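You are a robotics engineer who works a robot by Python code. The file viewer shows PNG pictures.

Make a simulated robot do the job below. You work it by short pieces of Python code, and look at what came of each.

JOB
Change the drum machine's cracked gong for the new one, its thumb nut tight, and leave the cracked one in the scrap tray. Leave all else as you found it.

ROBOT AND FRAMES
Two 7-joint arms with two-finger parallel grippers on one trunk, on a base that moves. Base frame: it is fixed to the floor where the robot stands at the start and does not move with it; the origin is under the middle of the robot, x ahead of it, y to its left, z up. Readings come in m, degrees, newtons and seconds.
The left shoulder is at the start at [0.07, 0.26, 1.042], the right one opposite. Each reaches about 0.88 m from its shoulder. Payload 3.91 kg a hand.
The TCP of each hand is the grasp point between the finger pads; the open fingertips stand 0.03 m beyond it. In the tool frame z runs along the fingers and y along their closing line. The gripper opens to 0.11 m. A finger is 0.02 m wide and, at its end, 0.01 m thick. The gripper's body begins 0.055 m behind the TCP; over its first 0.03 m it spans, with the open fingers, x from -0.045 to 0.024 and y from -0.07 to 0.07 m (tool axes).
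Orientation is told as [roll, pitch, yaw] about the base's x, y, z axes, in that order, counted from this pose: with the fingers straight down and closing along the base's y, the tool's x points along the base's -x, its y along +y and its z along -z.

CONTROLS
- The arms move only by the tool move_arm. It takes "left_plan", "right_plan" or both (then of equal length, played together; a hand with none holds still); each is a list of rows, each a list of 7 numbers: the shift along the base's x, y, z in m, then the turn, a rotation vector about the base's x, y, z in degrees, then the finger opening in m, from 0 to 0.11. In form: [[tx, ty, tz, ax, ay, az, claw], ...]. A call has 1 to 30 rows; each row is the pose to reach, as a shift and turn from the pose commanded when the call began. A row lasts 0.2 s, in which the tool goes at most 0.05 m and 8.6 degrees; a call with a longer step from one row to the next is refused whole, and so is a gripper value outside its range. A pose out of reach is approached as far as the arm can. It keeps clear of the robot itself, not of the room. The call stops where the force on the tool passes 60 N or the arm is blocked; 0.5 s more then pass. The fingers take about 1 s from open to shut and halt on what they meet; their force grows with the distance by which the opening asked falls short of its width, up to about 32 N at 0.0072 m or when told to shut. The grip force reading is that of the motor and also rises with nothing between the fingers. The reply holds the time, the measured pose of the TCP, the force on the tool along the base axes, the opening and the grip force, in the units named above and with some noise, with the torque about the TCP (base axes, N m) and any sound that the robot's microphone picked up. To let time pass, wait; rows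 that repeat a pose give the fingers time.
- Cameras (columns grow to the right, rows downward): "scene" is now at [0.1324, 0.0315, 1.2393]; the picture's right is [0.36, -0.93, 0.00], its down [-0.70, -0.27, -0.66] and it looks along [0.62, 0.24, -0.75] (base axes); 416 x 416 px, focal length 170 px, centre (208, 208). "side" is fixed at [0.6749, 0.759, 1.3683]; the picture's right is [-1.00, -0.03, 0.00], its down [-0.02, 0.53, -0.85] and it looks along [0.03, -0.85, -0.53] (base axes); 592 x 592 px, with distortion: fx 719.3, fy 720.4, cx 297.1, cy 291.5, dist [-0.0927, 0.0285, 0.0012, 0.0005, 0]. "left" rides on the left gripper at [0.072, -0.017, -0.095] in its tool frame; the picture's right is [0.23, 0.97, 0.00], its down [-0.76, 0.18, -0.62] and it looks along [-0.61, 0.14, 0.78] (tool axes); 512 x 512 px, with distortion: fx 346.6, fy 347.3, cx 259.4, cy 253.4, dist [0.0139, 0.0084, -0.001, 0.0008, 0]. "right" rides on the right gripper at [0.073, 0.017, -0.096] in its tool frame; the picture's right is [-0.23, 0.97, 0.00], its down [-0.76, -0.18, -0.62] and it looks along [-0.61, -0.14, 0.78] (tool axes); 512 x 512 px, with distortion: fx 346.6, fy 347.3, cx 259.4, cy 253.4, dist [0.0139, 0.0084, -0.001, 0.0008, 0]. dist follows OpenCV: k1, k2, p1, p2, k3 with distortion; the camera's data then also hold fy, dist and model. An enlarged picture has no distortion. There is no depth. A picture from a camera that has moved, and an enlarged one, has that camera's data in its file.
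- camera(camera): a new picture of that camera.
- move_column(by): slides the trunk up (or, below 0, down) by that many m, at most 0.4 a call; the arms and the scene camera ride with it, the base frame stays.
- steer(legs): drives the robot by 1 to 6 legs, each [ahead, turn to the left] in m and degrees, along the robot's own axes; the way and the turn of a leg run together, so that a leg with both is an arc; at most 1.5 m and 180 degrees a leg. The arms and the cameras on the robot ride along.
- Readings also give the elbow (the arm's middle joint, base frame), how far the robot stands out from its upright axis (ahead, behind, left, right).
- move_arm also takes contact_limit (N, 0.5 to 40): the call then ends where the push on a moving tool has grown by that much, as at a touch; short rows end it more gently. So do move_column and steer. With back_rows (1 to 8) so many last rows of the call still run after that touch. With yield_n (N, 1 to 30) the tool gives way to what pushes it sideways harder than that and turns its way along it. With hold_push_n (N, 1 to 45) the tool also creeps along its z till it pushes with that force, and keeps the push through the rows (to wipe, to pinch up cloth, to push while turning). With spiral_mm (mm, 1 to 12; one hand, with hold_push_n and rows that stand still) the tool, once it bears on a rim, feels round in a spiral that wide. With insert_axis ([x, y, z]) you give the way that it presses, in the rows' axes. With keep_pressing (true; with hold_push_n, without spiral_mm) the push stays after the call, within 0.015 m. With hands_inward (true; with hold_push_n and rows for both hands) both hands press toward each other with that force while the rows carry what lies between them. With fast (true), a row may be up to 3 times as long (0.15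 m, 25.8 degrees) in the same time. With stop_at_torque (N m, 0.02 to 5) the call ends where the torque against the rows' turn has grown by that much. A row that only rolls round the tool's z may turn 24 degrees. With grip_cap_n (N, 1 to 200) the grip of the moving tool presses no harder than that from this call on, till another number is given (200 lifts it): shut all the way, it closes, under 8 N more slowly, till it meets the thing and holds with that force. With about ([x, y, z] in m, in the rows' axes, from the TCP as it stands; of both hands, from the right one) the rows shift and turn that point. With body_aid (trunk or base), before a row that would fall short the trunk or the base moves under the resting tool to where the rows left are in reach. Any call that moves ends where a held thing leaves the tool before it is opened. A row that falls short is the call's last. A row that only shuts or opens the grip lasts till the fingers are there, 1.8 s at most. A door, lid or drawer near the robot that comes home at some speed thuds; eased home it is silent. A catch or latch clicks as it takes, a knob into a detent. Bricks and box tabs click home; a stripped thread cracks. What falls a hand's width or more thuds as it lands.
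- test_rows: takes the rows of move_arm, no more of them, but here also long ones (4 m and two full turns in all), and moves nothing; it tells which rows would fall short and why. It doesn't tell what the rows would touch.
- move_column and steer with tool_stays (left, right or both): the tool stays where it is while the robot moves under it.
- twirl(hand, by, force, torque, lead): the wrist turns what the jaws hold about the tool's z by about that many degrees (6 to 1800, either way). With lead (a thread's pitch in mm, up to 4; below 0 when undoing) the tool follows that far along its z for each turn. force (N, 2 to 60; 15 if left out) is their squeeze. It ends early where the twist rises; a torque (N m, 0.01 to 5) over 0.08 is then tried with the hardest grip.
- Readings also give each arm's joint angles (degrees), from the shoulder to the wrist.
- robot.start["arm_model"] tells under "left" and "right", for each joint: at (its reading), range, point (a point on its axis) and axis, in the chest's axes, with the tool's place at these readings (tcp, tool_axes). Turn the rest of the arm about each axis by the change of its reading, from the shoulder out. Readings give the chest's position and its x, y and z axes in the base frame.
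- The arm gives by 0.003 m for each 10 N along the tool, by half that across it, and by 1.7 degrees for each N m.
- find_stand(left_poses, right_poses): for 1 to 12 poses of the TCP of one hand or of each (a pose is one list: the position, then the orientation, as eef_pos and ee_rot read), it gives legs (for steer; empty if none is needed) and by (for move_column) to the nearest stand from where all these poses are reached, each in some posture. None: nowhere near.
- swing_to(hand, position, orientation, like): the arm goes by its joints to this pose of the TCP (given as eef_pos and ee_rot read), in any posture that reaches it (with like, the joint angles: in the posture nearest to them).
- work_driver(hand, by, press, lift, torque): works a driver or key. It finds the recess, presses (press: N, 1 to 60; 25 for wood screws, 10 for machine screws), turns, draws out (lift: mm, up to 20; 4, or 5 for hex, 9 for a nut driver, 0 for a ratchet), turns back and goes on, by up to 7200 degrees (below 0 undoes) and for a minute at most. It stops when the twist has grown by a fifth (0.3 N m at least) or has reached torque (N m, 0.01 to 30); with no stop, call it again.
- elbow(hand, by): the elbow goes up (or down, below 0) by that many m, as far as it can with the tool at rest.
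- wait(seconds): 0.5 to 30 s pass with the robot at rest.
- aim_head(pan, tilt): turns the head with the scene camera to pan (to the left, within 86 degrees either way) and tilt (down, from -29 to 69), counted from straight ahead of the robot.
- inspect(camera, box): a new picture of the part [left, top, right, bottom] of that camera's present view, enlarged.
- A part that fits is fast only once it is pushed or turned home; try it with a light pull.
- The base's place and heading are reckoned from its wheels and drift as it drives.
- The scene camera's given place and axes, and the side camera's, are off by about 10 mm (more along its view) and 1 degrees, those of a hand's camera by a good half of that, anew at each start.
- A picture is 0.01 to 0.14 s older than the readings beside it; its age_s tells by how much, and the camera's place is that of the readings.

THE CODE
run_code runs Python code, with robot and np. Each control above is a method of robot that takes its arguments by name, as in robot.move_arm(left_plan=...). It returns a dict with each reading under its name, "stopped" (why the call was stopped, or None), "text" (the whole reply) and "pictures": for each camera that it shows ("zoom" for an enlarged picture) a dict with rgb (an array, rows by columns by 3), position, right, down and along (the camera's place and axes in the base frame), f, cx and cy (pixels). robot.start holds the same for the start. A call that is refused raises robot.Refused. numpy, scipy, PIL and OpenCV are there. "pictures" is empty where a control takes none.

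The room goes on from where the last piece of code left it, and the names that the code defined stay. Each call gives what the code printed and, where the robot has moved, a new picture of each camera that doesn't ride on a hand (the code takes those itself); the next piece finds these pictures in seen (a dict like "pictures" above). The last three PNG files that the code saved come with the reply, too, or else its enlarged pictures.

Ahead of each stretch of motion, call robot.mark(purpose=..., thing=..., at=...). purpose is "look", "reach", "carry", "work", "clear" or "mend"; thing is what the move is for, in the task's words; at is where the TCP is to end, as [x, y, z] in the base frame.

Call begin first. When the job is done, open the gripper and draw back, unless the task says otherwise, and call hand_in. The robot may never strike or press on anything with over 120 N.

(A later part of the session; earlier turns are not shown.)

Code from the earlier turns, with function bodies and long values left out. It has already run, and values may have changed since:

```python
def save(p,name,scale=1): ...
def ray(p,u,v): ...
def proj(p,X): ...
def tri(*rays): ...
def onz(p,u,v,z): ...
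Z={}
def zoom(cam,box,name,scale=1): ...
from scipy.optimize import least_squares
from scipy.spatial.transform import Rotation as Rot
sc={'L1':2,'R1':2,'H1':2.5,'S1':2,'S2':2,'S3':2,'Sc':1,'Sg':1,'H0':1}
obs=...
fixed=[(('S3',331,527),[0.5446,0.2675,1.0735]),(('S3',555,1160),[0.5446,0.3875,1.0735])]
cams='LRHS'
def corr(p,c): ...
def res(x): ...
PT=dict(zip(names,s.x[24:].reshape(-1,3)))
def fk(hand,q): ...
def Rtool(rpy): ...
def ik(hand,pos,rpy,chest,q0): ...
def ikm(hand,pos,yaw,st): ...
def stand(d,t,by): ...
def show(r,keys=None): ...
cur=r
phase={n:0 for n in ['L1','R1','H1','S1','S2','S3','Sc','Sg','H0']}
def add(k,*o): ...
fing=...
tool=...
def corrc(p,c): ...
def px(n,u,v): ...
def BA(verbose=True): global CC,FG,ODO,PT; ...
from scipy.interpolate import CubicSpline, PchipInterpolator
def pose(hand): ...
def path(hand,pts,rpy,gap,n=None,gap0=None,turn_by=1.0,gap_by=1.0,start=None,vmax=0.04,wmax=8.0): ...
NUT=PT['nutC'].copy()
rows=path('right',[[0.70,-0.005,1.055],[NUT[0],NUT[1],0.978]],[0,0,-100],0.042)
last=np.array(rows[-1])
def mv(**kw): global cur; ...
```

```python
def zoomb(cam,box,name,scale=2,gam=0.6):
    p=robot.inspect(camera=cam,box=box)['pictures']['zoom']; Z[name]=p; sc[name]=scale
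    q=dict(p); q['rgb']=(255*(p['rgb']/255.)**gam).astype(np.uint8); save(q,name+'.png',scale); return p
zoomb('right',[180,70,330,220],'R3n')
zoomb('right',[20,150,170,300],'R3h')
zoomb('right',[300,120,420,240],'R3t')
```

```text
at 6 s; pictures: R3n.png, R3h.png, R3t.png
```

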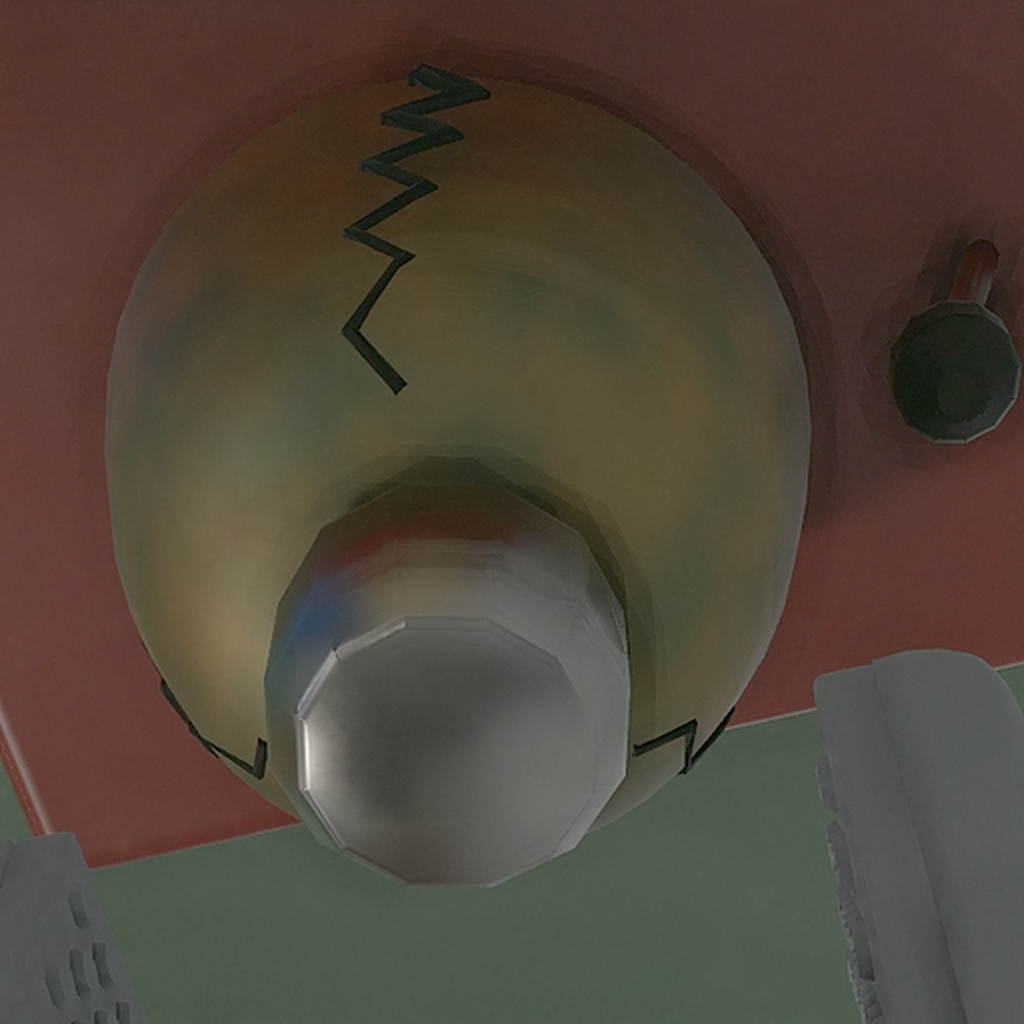

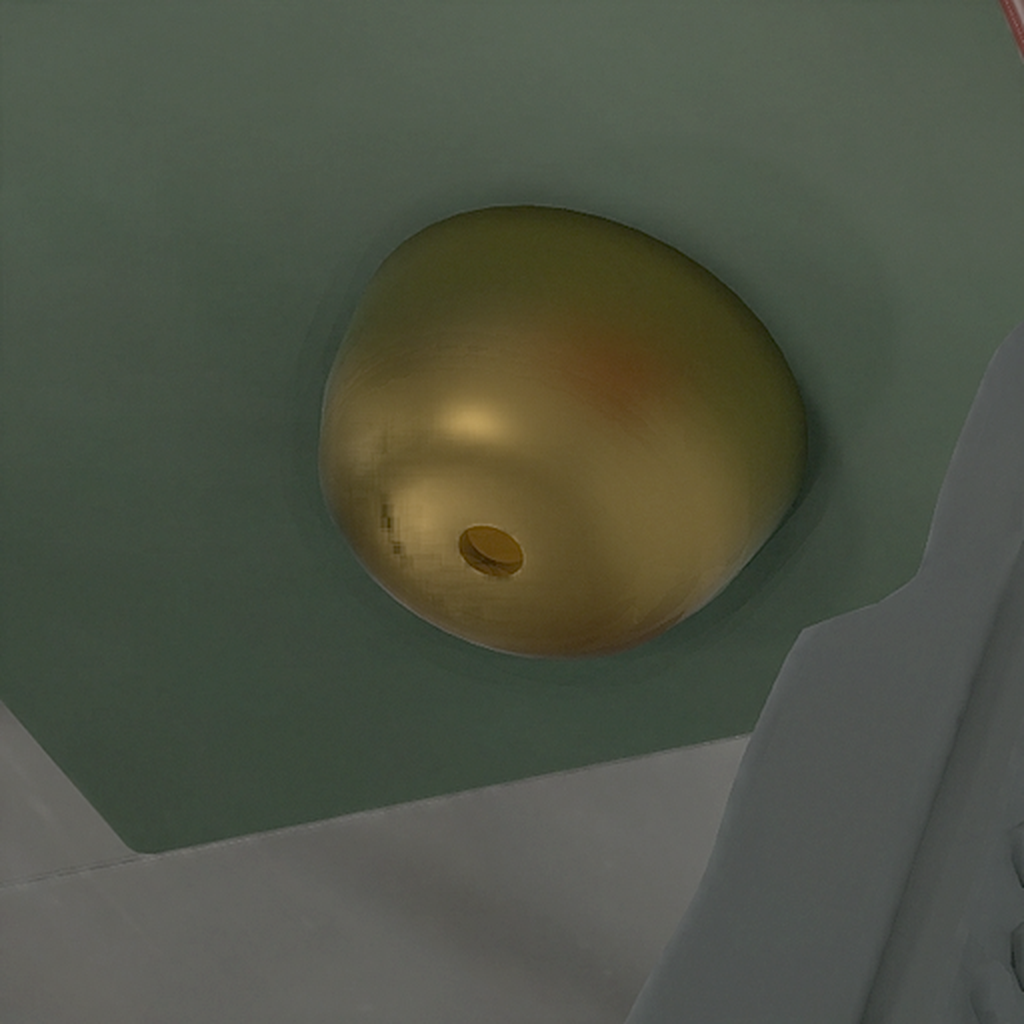

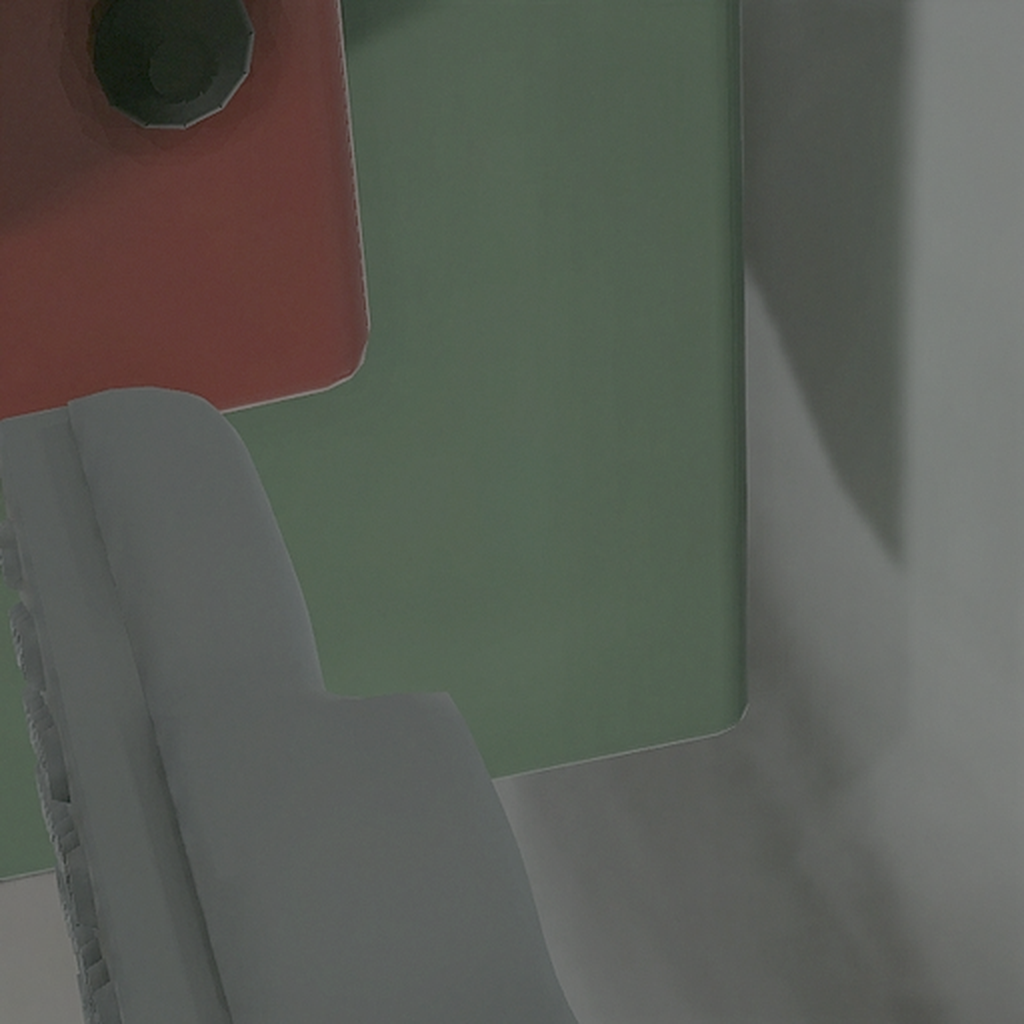

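```python
add('nutC',('R3n',447,749)); add('hole',('R3h',491,551)); add('tNR',('R3h',140,852)); add('tFR',('R3t',743,722))
add('crk2',('R3n',400,388),('Sc',257,226),('R2n',732,587))
add('crk3',('R3n',636,750),('R2n',409,662))
add('striker',('R3n',955,371),('Sc',117,262),('R2n',384,686))
add('crk',('R3n',262,742))
BA()
def cp(n): return corrc(Z[n],CC[n[0]])
def dia(n,u1,v1,u2,v2,X):
    p=cp(n); o,d1=ray(p,*px(n,u1,v1)); _,d2=ray(p,*px(n,u2,v2))
    return 2*np.linalg.norm(X-o)*np.sin(np.arccos(d1@d2)/2)
N=PT['nutC']
print('nut dia',dia('R3n',266,700,629,700,N-[0,0,0.006]),'gong dia',dia('R3n',106,420,811,420,N-[0,0,0.045]),'hole',dia('R3h',459,544,524,558,PT['hole']))
# heights of near edges
def edge_z(n,u,v,C,rad):
    o,d=ray(cp(n),*px(n,u,v)); a=d[:2]@d[:2]; w=o[:2]-C[:2]; b=w@d[:2]; c=w@w-rad**2; t=(-b-np.sqrt(b*b-a*c))/a; return o+t*d
print('nut bottom',edge_z('R3n',450,482,N,0.0120),edge_z('R2n',606,518,N,0.012),edge_z('Sc',279,198,N,0.012))
print('rim',edge_z('R3n',455,76,N,0.0285),edge_z('R2n',480,166,N,0.0285))
print('new rim',edge_z('R3h',680,250,PT['hole'],0.0285),edge_z('S2',535,405,PT['hole'],0.0285))
print('drum edge',onz(cp('R3'),*px('R3',380,60),0.912),onz(cp('R3'),*px('R3',440,45),0.912))
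```

```text
cost 38.56897829781325 371 odo [ 0.0019  0.0012 -0.0013] fg [-0.0003  0.0004  0.0001]
res H1 783 472 1.9
L [-0.0049 -0.0002 -0.012 ] [ 0.3151 -0.1644 -0.1866]
R [ 0.002  -0.0018  0.005 ] [-0.3069  0.8332 -0.2622]
H [ 0.006  -0.0028 -0.006 ] [-0.1531  0.3616  0.0249]
S [ 0.0039  0.0047 -0.0023] [ 0.2025  0.5769 -0.2775]
hole [0.6196 0.0068 0.8317] [0.0006 0.0005 0.0012]
fLT [0.758  0.2843 0.8516] [0.0007 0.0008 0.0013]
fLB [0.7582 0.284  0.8045] [0.0008 0.0008 0.0014]
fRB [0.7182 0.0183 0.8046] [0.0006 0.0005 0.0014]
fRT [0.7181 0.0184 0.8514] [0.0006 0.0005 0.0013]
scrL [0.8157 0.2928 0.8019] [0.001  0.001  0.0017]
scrR [ 0.7709 -0.0076  0.8017] [0.0012 0.0005 0.0017]
tNL [0.5714 0.3972 0.7958] [0.0019 0.0019 0.0017]
tFL [0.9208 0.3439 0.7958] [0.0018 0.0014 0.0017]
tNR [ 0.5035 -0.0339  0.7958] [0.0014 0.0013 0.0016]
tFR [ 0.8565 -0.0878  0.7959] [0.0014 0.0012 0.0017]
lTL [0.569  0.2258 0.8186] [0.0011 0.0009 0.0018]
lTR [0.5571 0.1466 0.8196] [0.0011 0.0008 0.0017]
lBL [0.5688 0.2258 0.8015] [0.0011 0.0009 0.0018]
lBR [0.5564 0.1459 0.8025] [0.001  0.0008 0.0016]
ballL [0.8062 0.155  0.9209] [0.0007 0.0007 0.0013]
ballR [0.8023 0.1274 0.9212] [0.0009 0.0008 0.0014]
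nutC [0.7773 0.0441 0.9281] [0.0004 0.0005 0.0012]
nutG [0.8074 0.2418 0.9281] [0.0009 0.0009 0.0013]
trNL [0.5754 0.2565 0.8231] [0.0016 0.0015 0.0023]
trNR [0.5552 0.1135 0.8235] [0.0015 0.0016 0.0023]
trFL [0.6784 0.2407 0.822 ] [0.0017 0.0015 0.0023]
trFR [0.6575 0.1004 0.8238] [0.0016 0.0016 0.0023]
crk [0.7606 0.041  0.909 ] [0.0005 0.0005 0.0013]
crk2 [0.7809 0.0612 0.9093] [0.0005 0.0005 0.0013]
crk3 [0.786  0.0299 0.9094] [0.0005 0.0005 0.0013]
striker [0.8168 0.0378 0.8833] [0.0005 0.0005 0.0014]
nut dia 0.02436310972241981 gong dia 0.05549302977639007 hole 0.007268115159332601
nut bottom [0.7819 0.0552 0.9129] [0.7654 0.0459 0.913 ] [0.7745 0.0558 0.9127]
rim [0.7882 0.0704 0.8744] [0.7488 0.0441 0.8767]
new rim [0.6446 0.0204 0.7967] [0.6181 0.0353 0.7993]
drum edge [0.7792 0.1022 0.912 ] [0.7909 0.0999 0.912 ]
at 6 s; pictures: none, as the robot has not moved
```

```python
N=PT['nutC'].copy()
rows=path('right',[[N[0],N[1],0.9465]],[0,0,-100],0.033,n=4)
mv(right_plan=rows)
zoomb('right',[170,110,330,270],'R4n')
print(proj(cp('R4n'),[N])*2)
```

```text
stopped: None
time_s: 7.5
right_eef_pos: [0.7771, 0.0443, 0.9449]
right_ee_rot: [0.1, -0.1, -100.0]
right_contact_force: [0.2, 0.2, -0.4]
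right_wrist_torque: [-0.01, 0.02, 0.0]
right_finger_gap: 0.0329
right_gripper_force: 0.1
right_joint angles: [122.1, -12.3, -124.0, 60.6, -69.6, 46.9, -95.3]
right_elbow: [0.5905, -0.1276, 1.2227]
right joints allow a turn about the tool's z of: [270.0, -100.0]
chest position: [0.1937, 0.0062, 1.0423]
[[519.1852 733.3421]]
at 8 s; pictures: scene, side, R4n.png
```

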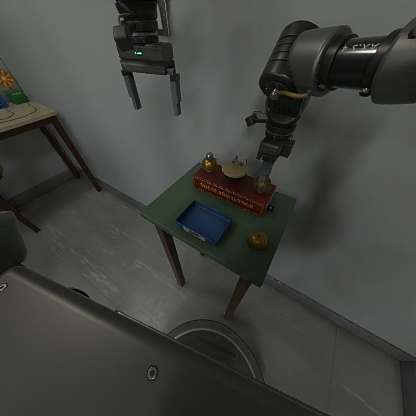

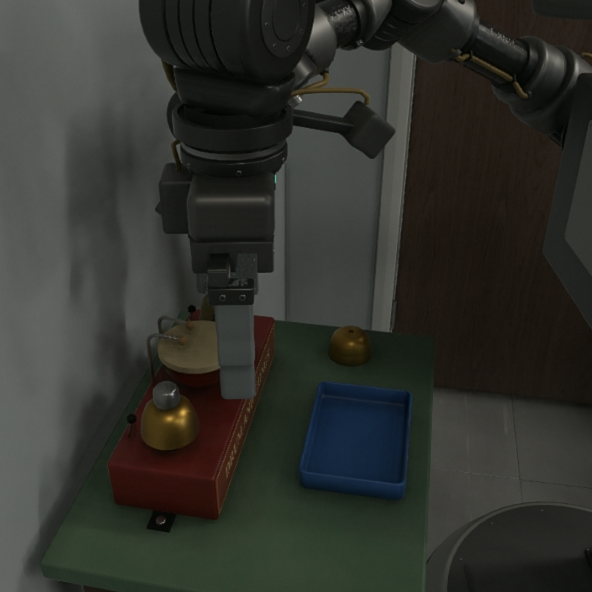

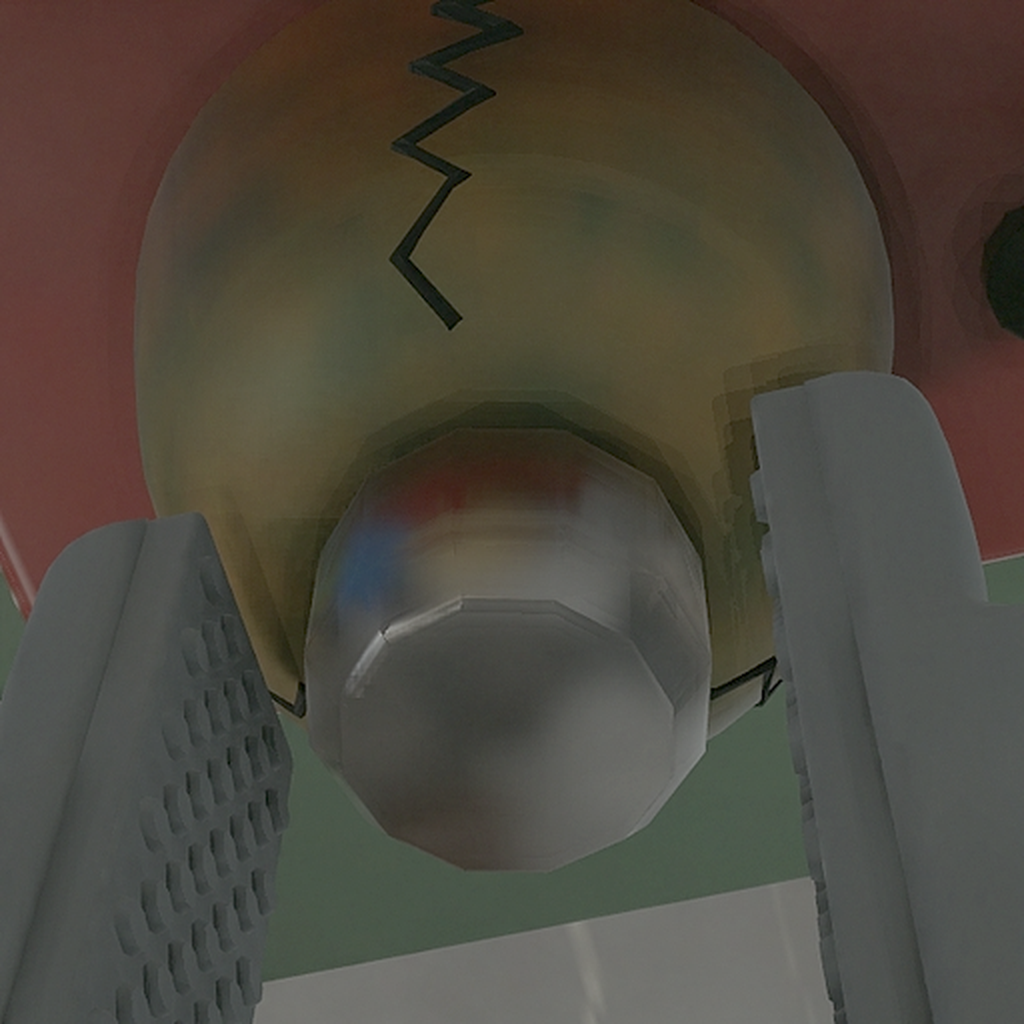

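```python
def intool(hand,X,c=None):
    c=c or cur; return Rtool(c[hand+'_ee_rot']).T@(np.array(X)-np.array(c[hand+'_eef_pos']))
def fromtool(hand,X,c=None):
    c=c or cur; return Rtool(c[hand+'_ee_rot'])@np.array(X)+np.array(c[hand+'_eef_pos'])
add('nutC',('R4n',508,735)); add('crk2',('R4n',455,323)); add('crk3',('R4n',714,696))
BA(False)
print(intool('right',PT['nutC']))
p=cp('R4n')
print('finger corners',intool('right',onz(p,*px('R4n',203,511),cur['right_eef_pos'][2]-0.03)),intool('right',onz(p,*px('R4n',750,397),cur['right_eef_pos'][2]-0.03)))
print('nut',intool('right',onz(p,*px('R4n',508,735),PT['nutC'][2])))
```

```text
cost 39.81597932674373 380 odo [ 0.0019  0.0012 -0.0013] fg [-0.0003  0.0004  0.0001]
res H1 783 472 1.9
res R2n 631 724 1.0
L [-0.0049 -0.0001 -0.0121] [ 0.3469 -0.1422 -0.1721]
R [ 0.0021 -0.0018  0.0049] [-0.2891  0.8161 -0.3006]
H [ 0.006  -0.0027 -0.0062] [-0.1573  0.3528  0.0204]
S [ 0.0039  0.0047 -0.0023] [ 0.1969  0.5882 -0.294 ]
hole [0.6194 0.0068 0.8317] [0.0006 0.0005 0.0012]
tNR [ 0.5033 -0.0339  0.7957] [0.0014 0.0013 0.0016]
nutC [0.777  0.0442 0.9281] [0.0004 0.0005 0.0012]
nutG [0.8073 0.2418 0.928 ] [0.0009 0.0009 0.0012]
[-0.0001 -0.0001  0.0168]
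finger corners [ 0.0116 -0.0172  0.0299] [0.0116 0.0169 0.03  ]
nut [-0.0001 -0.0005  0.0168]
at 8 s; pictures: none, as the robot has not moved
```

```python
robot.mark(purpose='work',thing="thumb nut of the cracked gong",at=[0.777,0.0442,0.946])
cur=robot.twirl(hand='right',by=-360,force=25,torque=0.6,lead=-1.0)
print(cur['text'])
zoomb('right',[170,110,330,270],'R5n')
```

```text
time_s: 40.4
left_eef_pos: [0.7205, 0.3565, 1.1053]
left_ee_rot: [0.0, 0.0, 2.9]
left_contact_force: [-1.8, -0.2, 0.3]
left_mean force: [-0.03, -0.07, 0.06]
left_wrist_torque: [0.01, 0.02, -0.01]
left_finger_gap: 0.1099
left_gripper_force: 0.1
left_joint angles: [145.4, 19.3, -141.4, 75.0, -83.6, 55.2, 124.2]
left_elbow: [0.4712, 0.389, 1.3274]
right_eef_pos: [0.7775, 0.0434, 0.9465]
right_ee_rot: [0.1, -0.2, -99.5]
right_contact_force: [0.2, -0.5, 0.2]
right_mean force: [-0.05, 0.02, 0.11]
right_wrist_torque: [0.01, 0.02, -0.02]
right_finger_gap: 0.0384
right_gripper_force: 0.0
right_joint angles: [126.6, -13.0, -133.2, 66.4, -54.3, 52.2, -85.2]
right_elbow: [0.5754, -0.1307, 1.242]
trunk travel left (down, up): [-0.553, 0.387]
robot x, y, heading: [0.1912, 0.005, 2.9]
stands out: [0.646, 0.284, 0.449, 0.328]
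chest position: [0.1937, 0.0062, 1.0425]
chest axes: [[0.9987, 0.0513, -0.0002], [-0.0513, 0.9987, -0.0001], [0.0002, 0.0002, 1.0]]
head pan, tilt: [20.9, 48.8]
fingers rolled: -360.0
strokes: 4
at 40 s; pictures: scene, side, R5n.png
```

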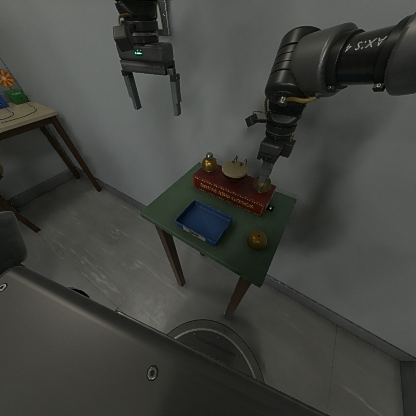

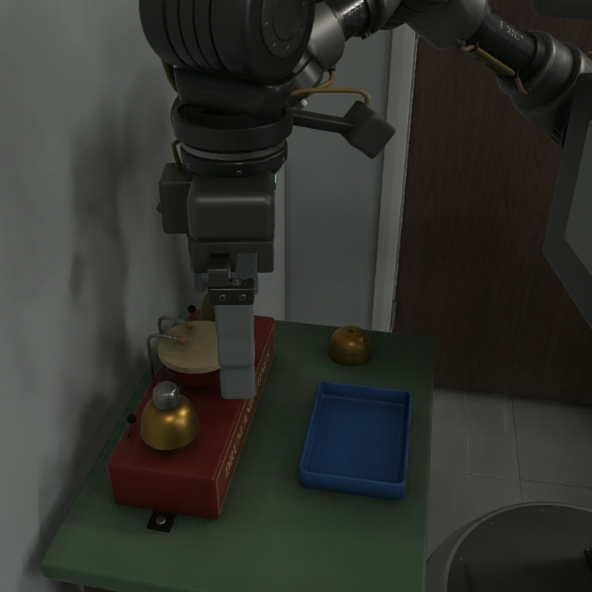

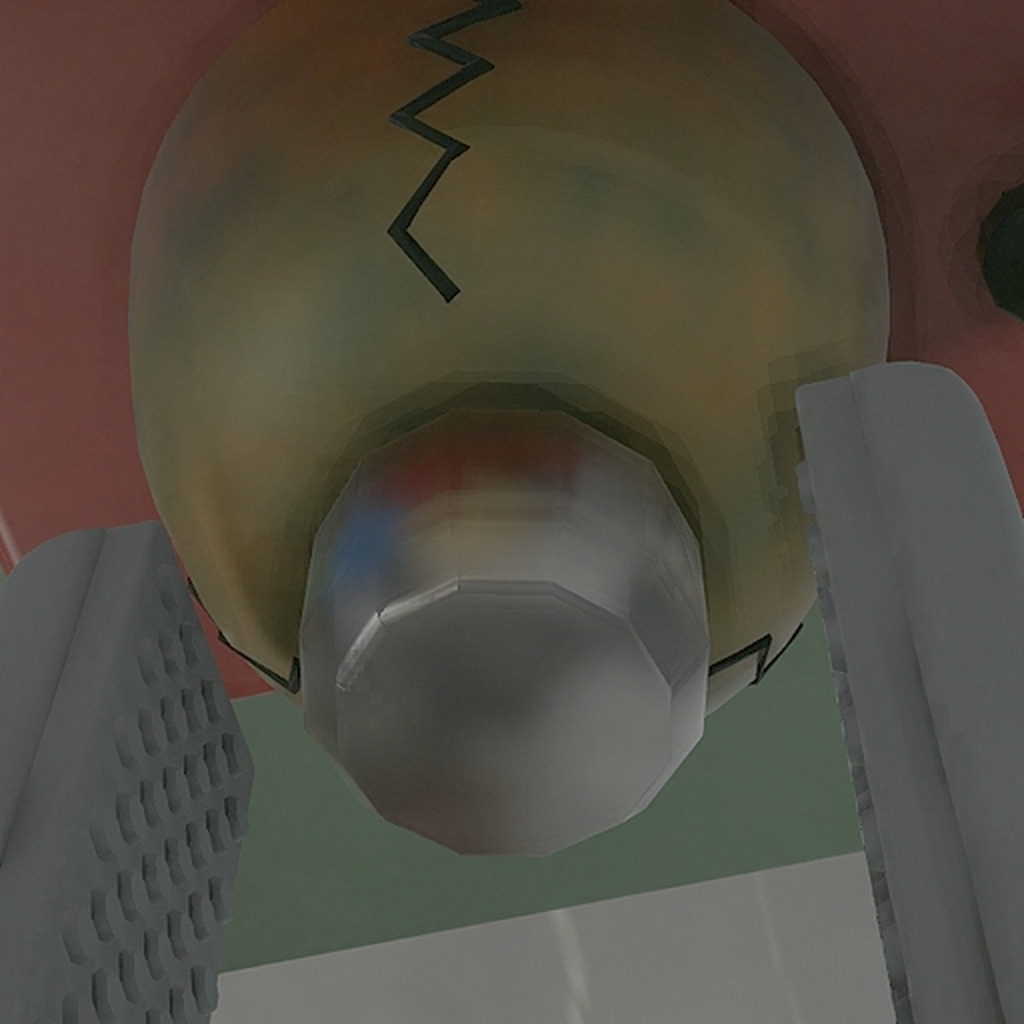

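```python
def rise(n,crk,nut):
    p=cp(n); off=np.mean([onz(p,*px(n,*uv),PT[k][2])-PT[k] for k,uv in crk.items()],0)
    o,d=ray(p,*px(n,*nut)); o=o-off; Nn=PT['nutC']
    t=((Nn[:2]-o[:2])@d[:2])/(d[:2]@d[:2]); return off,o+t*d
print(rise('R4n',{'crk2':(455,323),'crk3':(714,696),'crk':(303,684)},(508,735)))
print(rise('R5n',{'crk2':(453,296),'crk3':(711,671),'crk':(297,659)},(504,717)))
```

```text
(array([-0.0004,  0.0003,  0.    ]), array([0.7771, 0.0441, 0.9283]))
(array([ 0.0012, -0.0007,  0.    ]), array([0.777 , 0.0442, 0.9294]))
at 40 s; pictures: none, as the robot has not moved
```

```python
robot.mark(purpose='work',thing="thumb nut of the cracked gong",at=[0.777,0.0442,0.952])
cur=robot.twirl(hand='right',by=-1800,force=20,torque=0.3,lead=-1.0)
print(cur['text'])
zoomb('right',[170,110,330,270],'R6n')
```

```text
time_s: 113.0
left_eef_pos: [0.7205, 0.3565, 1.1052]
left_ee_rot: [0.0, 0.0, 2.9]
left_contact_force: [0.3, 0.4, -0.4]
left_mean force: [-0.18, 0.16, 0.01]
left_wrist_torque: [0.01, -0.02, 0.0]
left_finger_gap: 0.1099
left_gripper_force: 0.1
left_joint angles: [145.4, 19.4, -141.4, 75.0, -83.6, 55.2, 124.2]
left_elbow: [0.468, 0.3869, 1.3256]
right_eef_pos: [0.7765, 0.0424, 0.9477]
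right_ee_rot: [0.7, -0.1, -18.8]
right_contact_force: [0.2, -0.1, 0.6]
right_mean force: [0.09, -0.06, 0.07]
right_wrist_torque: [0.0, -0.03, -0.01]
right_finger_gap: 0.0387
right_gripper_force: 0.0
right_joint angles: [132.3, -14.5, -145.3, 72.9, -29.2, 55.6, -149.3]
right_elbow: [0.5557, -0.1233, 1.2686]
trunk travel left (down, up): [-0.553, 0.387]
robot x, y, heading: [0.1912, 0.005, 2.9]
stands out: [0.632, 0.284, 0.449, 0.329]
chest position: [0.1937, 0.0062, 1.0427]
chest axes: [[0.9987, 0.0513, -0.0002], [-0.0513, 0.9987, -0.0002], [0.0002, 0.0002, 1.0]]
head pan, tilt: [20.9, 48.8]
fingers rolled: -980.0
strokes: 6
at 113 s; pictures: scene, side, R6n.png
```

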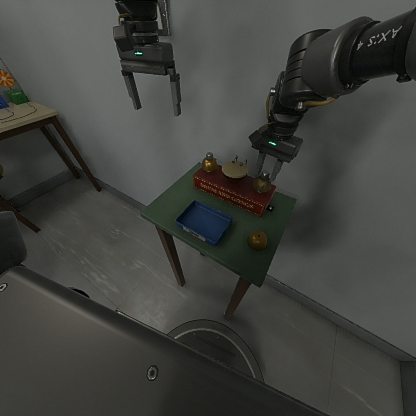

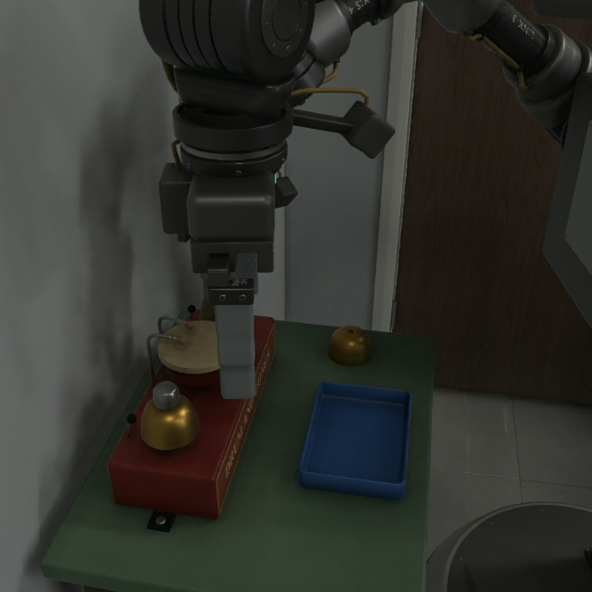

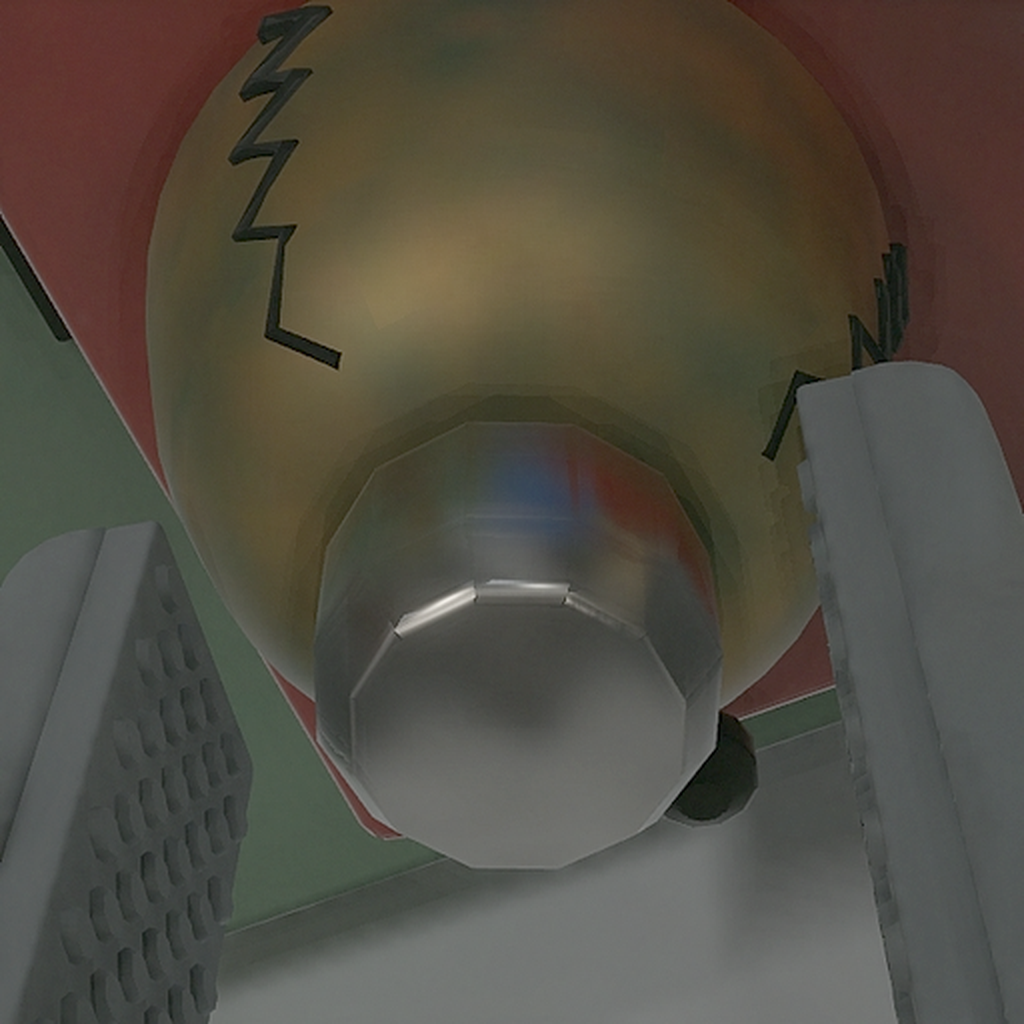

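```python
print(cur['stopped'],[k for k in cur if k not in robot.start])
print(rise('R6n',{'crk':(339,361),'crk2':(767,456)},(520,733)))
p=cp('R6n'); print(onz(p,*px('R6n',339,361),0.909),onz(p,*px('R6n',767,456),0.909),PT['crk'],PT['crk2'])
zoomb('scene',[240,160,290,210],'H6',2)
```

```text
None ['left_mean force', 'right_mean force', 'fingers rolled', 'strokes']
(array([ 0.0001, -0.002 ,  0.    ]), array([0.7771, 0.0442, 0.9321]))
[0.7607 0.0393 0.909 ] [0.7807 0.059  0.909 ] [0.7605 0.041  0.9089] [0.7806 0.0613 0.9092]
at 113 s; pictures: H6.png
```

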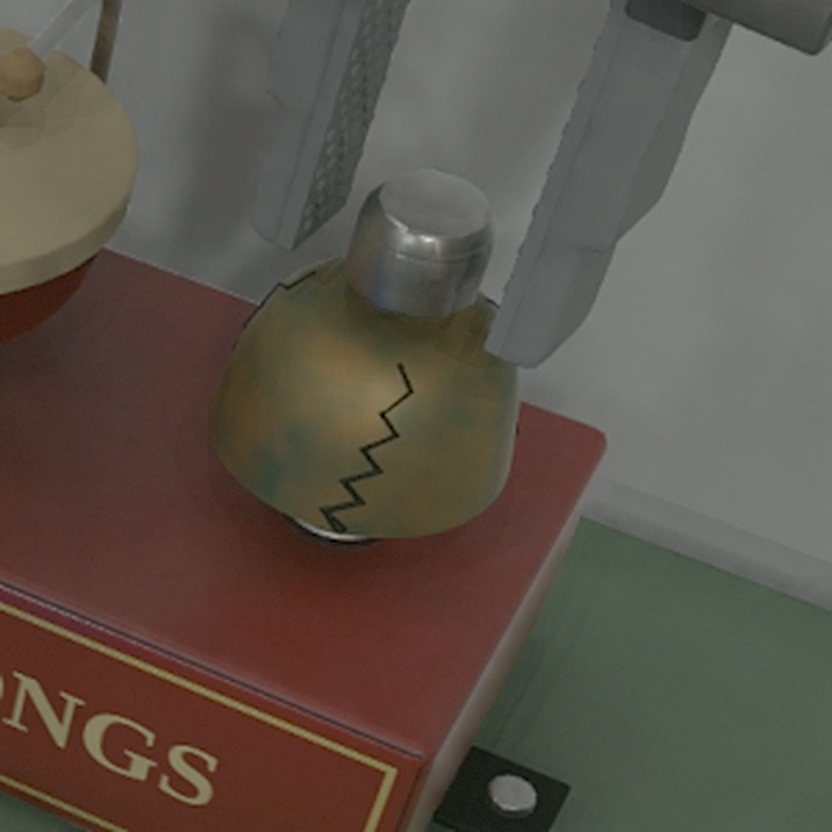

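```python
robot.mark(purpose='work',thing="thumb nut of the cracked gong",at=[0.777,0.0442,0.952])
cur=robot.twirl(hand='right',by=-1800,force=20,lead=-1.0)
print(cur['stopped']); print(cur['text'])
zoomb('right',[170,110,330,270],'R7n')
```

```text
it has come off its thread and is still held
time_s: 168.7
left_eef_pos: [0.7207, 0.3564, 1.1052]
left_ee_rot: [0.0, 0.0, 2.9]
left_contact_force: [0.1, 0.3, -0.4]
left_wrist_torque: [-0.01, 0.01, 0.01]
left_finger_gap: 0.1099
left_gripper_force: 0.0
left_joint angles: [145.4, 19.4, -141.4, 75.1, -83.6, 55.1, 124.3]
left_elbow: [0.468, 0.3869, 1.3256]
right_eef_pos: [0.7765, 0.0425, 0.9568]
right_ee_rot: [0.7, 0.1, -18.4]
right_contact_force: [0.8, -0.5, -0.8]
right_wrist_torque: [0.01, -0.02, -0.02]
right_finger_gap: 0.0245
right_gripper_force: 18.3
right_joint angles: [132.6, -14.4, -144.1, 71.8, -31.8, 56.8, -151.5]
right_elbow: [0.5538, -0.1232, 1.2686]
trunk travel left (down, up): [-0.553, 0.387]
robot x, y, heading: [0.1912, 0.005, 2.9]
stands out: [0.632, 0.284, 0.449, 0.329]
chest position: [0.1939, 0.0062, 1.0428]
chest axes: [[0.9987, 0.0512, -0.0004], [-0.0512, 0.9987, -0.0001], [0.0004, 0.0001, 1.0]]
head pan, tilt: [20.9, 48.8]
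fingers rolled: -720.0
strokes: 5
stopped: it has come off its thread and is still held
at 169 s; pictures: scene, side, R7n.png
```

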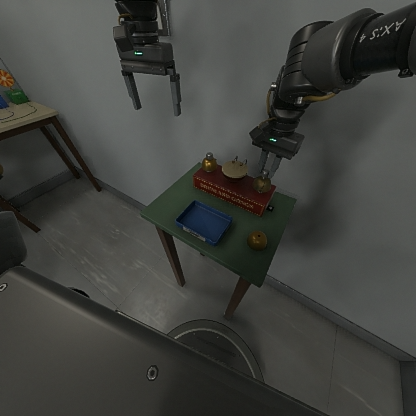

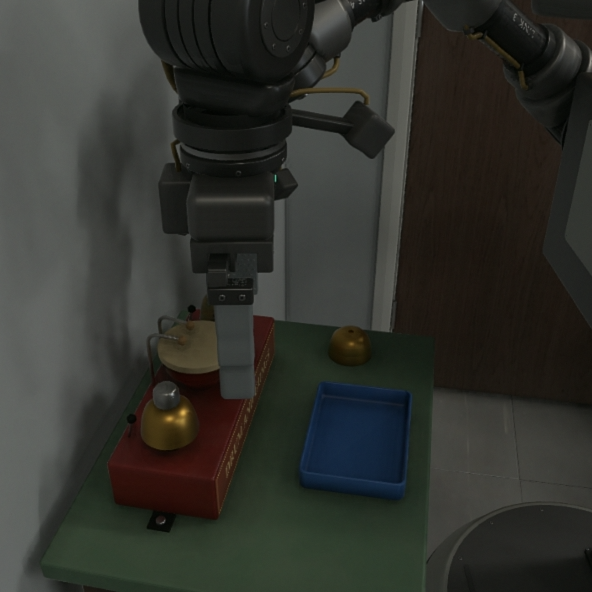

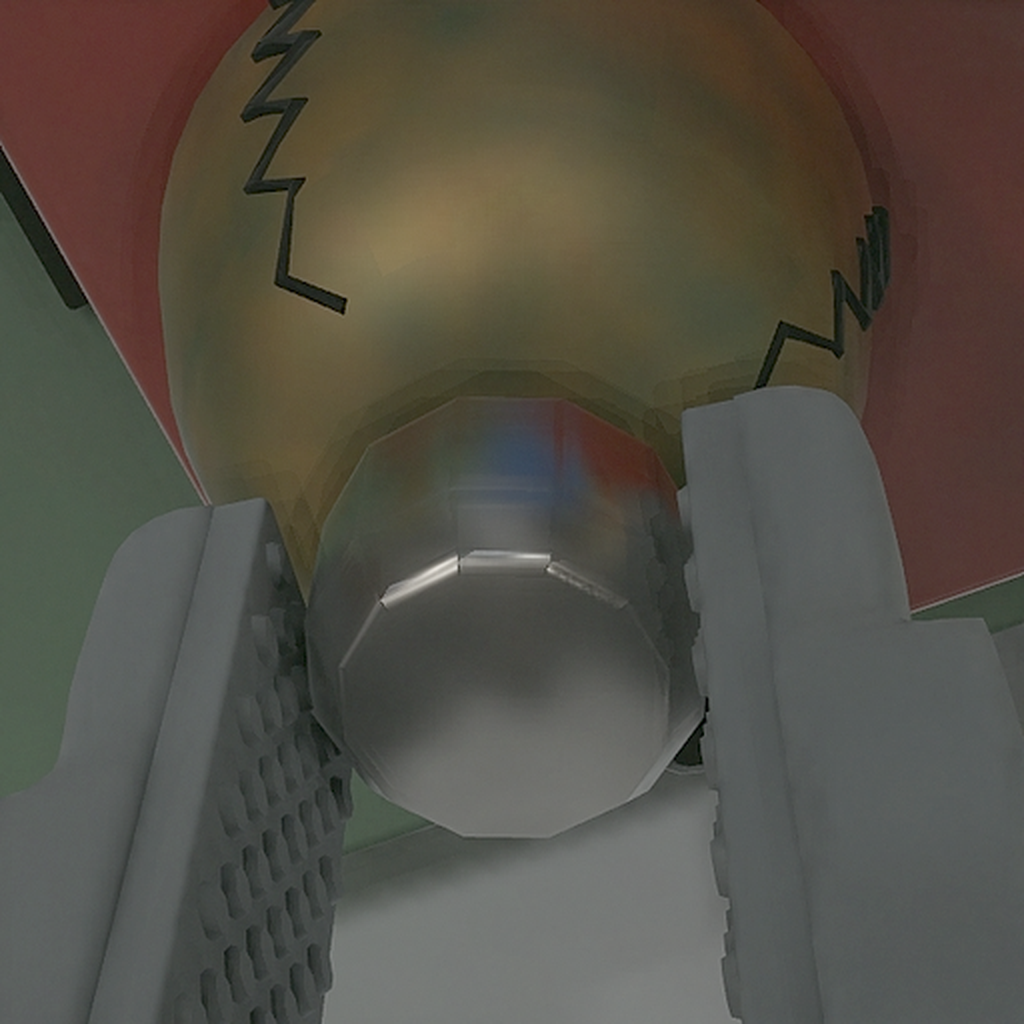

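```python
OFF=dict(cur); OFFpose=pose('right')
zoomb('scene',[240,160,290,210],'H7',2)
print(rise('R7n',{'crk':(345,307)},(505,700)))
N=PT['nutC'].copy()
pR,eR=pose('right')
def pad(rows,n,front=0,first=None):
    rows=[first]*front+rows
    return rows+[rows[-1]]*(n-len(rows))
rr=path('right',[pR+[0,0,0.02],pR+[-0.006,-0.025,0.045],[0.70,-0.20,1.01]],[0,0,-18.4],0.0,gap0=0.0,n=14)
ll=path('left',[[0.755,0.16,1.06],[N[0],N[1],0.975]],[0,0,-55],0.074,n=15)
ll=pad(ll,17,2,[0,0,0,0,0,0,0.11]); rr=pad(rr,17)
print(np.linalg.norm((np.array(ll)[:,:3]+pose('left')[0]-np.array(rr)[:,:3]-pR)[:,:2],axis=1))
print(np.array(rr)[:6])
print(robot.test_rows(left_plan=ll,right_plan=rr)['text'])
```

```text
(array([ 0.0001, -0.0005,  0.    ]), array([0.7766, 0.0435, 0.937 ]))
[0.3188 0.3188 0.3244 0.3295 0.3239 0.315  0.3081 0.3036 0.3014 0.3017
 0.3048 0.3073 0.3014 0.2858 0.2689 0.2592 0.256 ]
[[ 0.      0.      0.005  -0.0111  0.002   0.      0.    ]
 [ 0.      0.      0.0184 -0.0444  0.008   0.      0.    ]
 [-0.0027 -0.0114  0.038  -0.0994  0.018   0.0001  0.    ]
 [-0.0081 -0.033   0.0459 -0.1615  0.0293  0.0001  0.    ]
 [-0.0137 -0.0534  0.0478 -0.2236  0.0405  0.0002  0.    ]
 [-0.0199 -0.0747  0.0493 -0.2858  0.0518  0.0003  0.    ]]
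every row is in reach
at 169 s; pictures: scene, side, H7.png
```

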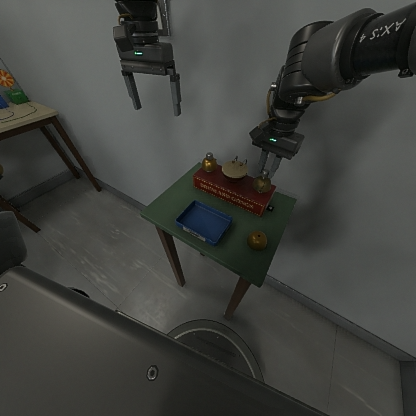

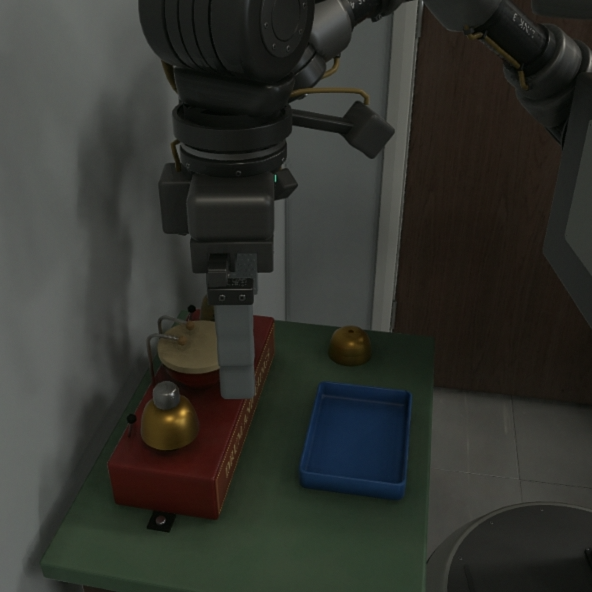

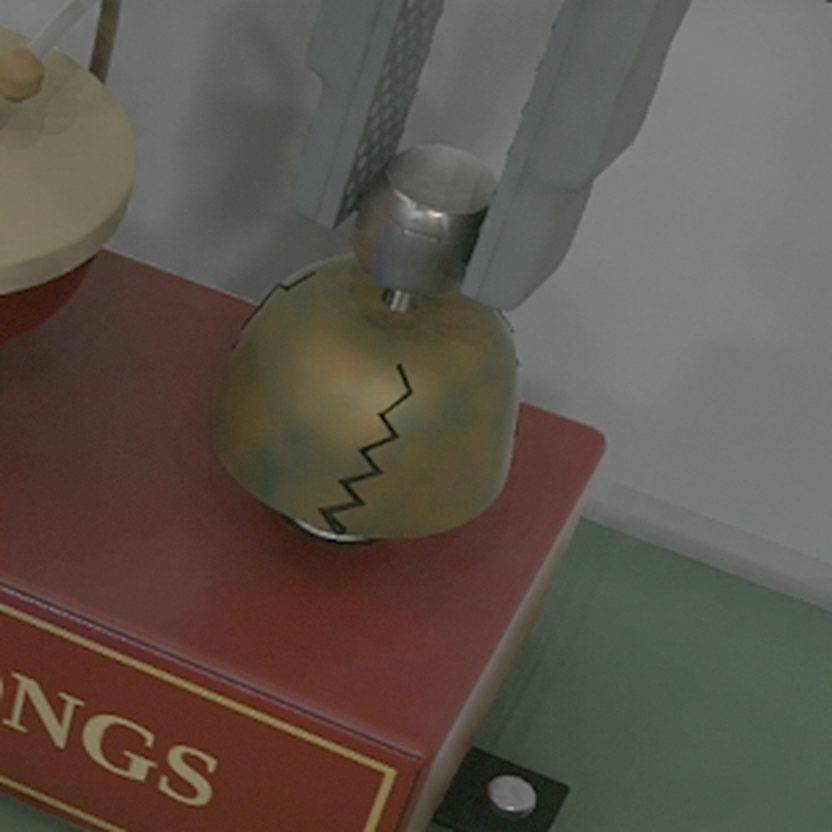

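```python
robot.mark(purpose='reach',thing="cracked gong",at=[float(N[0]),float(N[1]),0.909])
mv(left_plan=ll,right_plan=rr)
zoomb('left',[0,0,512,512],'L8')
zoomb('left',[190,60,350,220],'L8n')
zoomb('right',[170,110,330,270],'R8n')
```

```text
stopped: stopped in row 8 (right hand): the held thing left the tool; the commanded pose is now the measured one
time_s: 170.6
left_eef_pos: [0.7318, 0.2946, 1.0979]
left_ee_rot: [-0.2, 0.2, -7.2]
left_contact_force: [-0.1, 1.3, -0.7]
left_wrist_torque: [-0.05, 0.0, -0.01]
left_finger_gap: 0.0958
left_gripper_force: 0.1
left_joint angles: [144.6, 13.4, -139.8, 76.5, -76.7, 57.8, 125.4]
left_elbow: [0.4814, 0.3511, 1.335]
right_eef_pos: [0.759, -0.0204, 1.0071]
right_ee_rot: [0.6, -0.1, -18.4]
right_contact_force: [0.0, 0.0, -0.8]
right_wrist_torque: [-0.02, 0.0, -0.05]
right_finger_gap: 0.0
right_gripper_force: 25.0
right_joint angles: [141.2, -5.8, -144.7, 83.1, -31.5, 56.4, -154.2]
right_elbow: [0.5303, -0.1805, 1.3201]
left joints allow a turn about the tool's z of: [300.0, -50.0]
right joints allow a turn about the tool's z of: [350.0, -20.0]
chest position: [0.1934, 0.0093, 1.0431]
stopped in row 8 (right hand): the held thing left the tool; the commanded pose is now the measured one
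at 171 s; pictures: scene, side, L8.png, L8n.png, R8n.png
```

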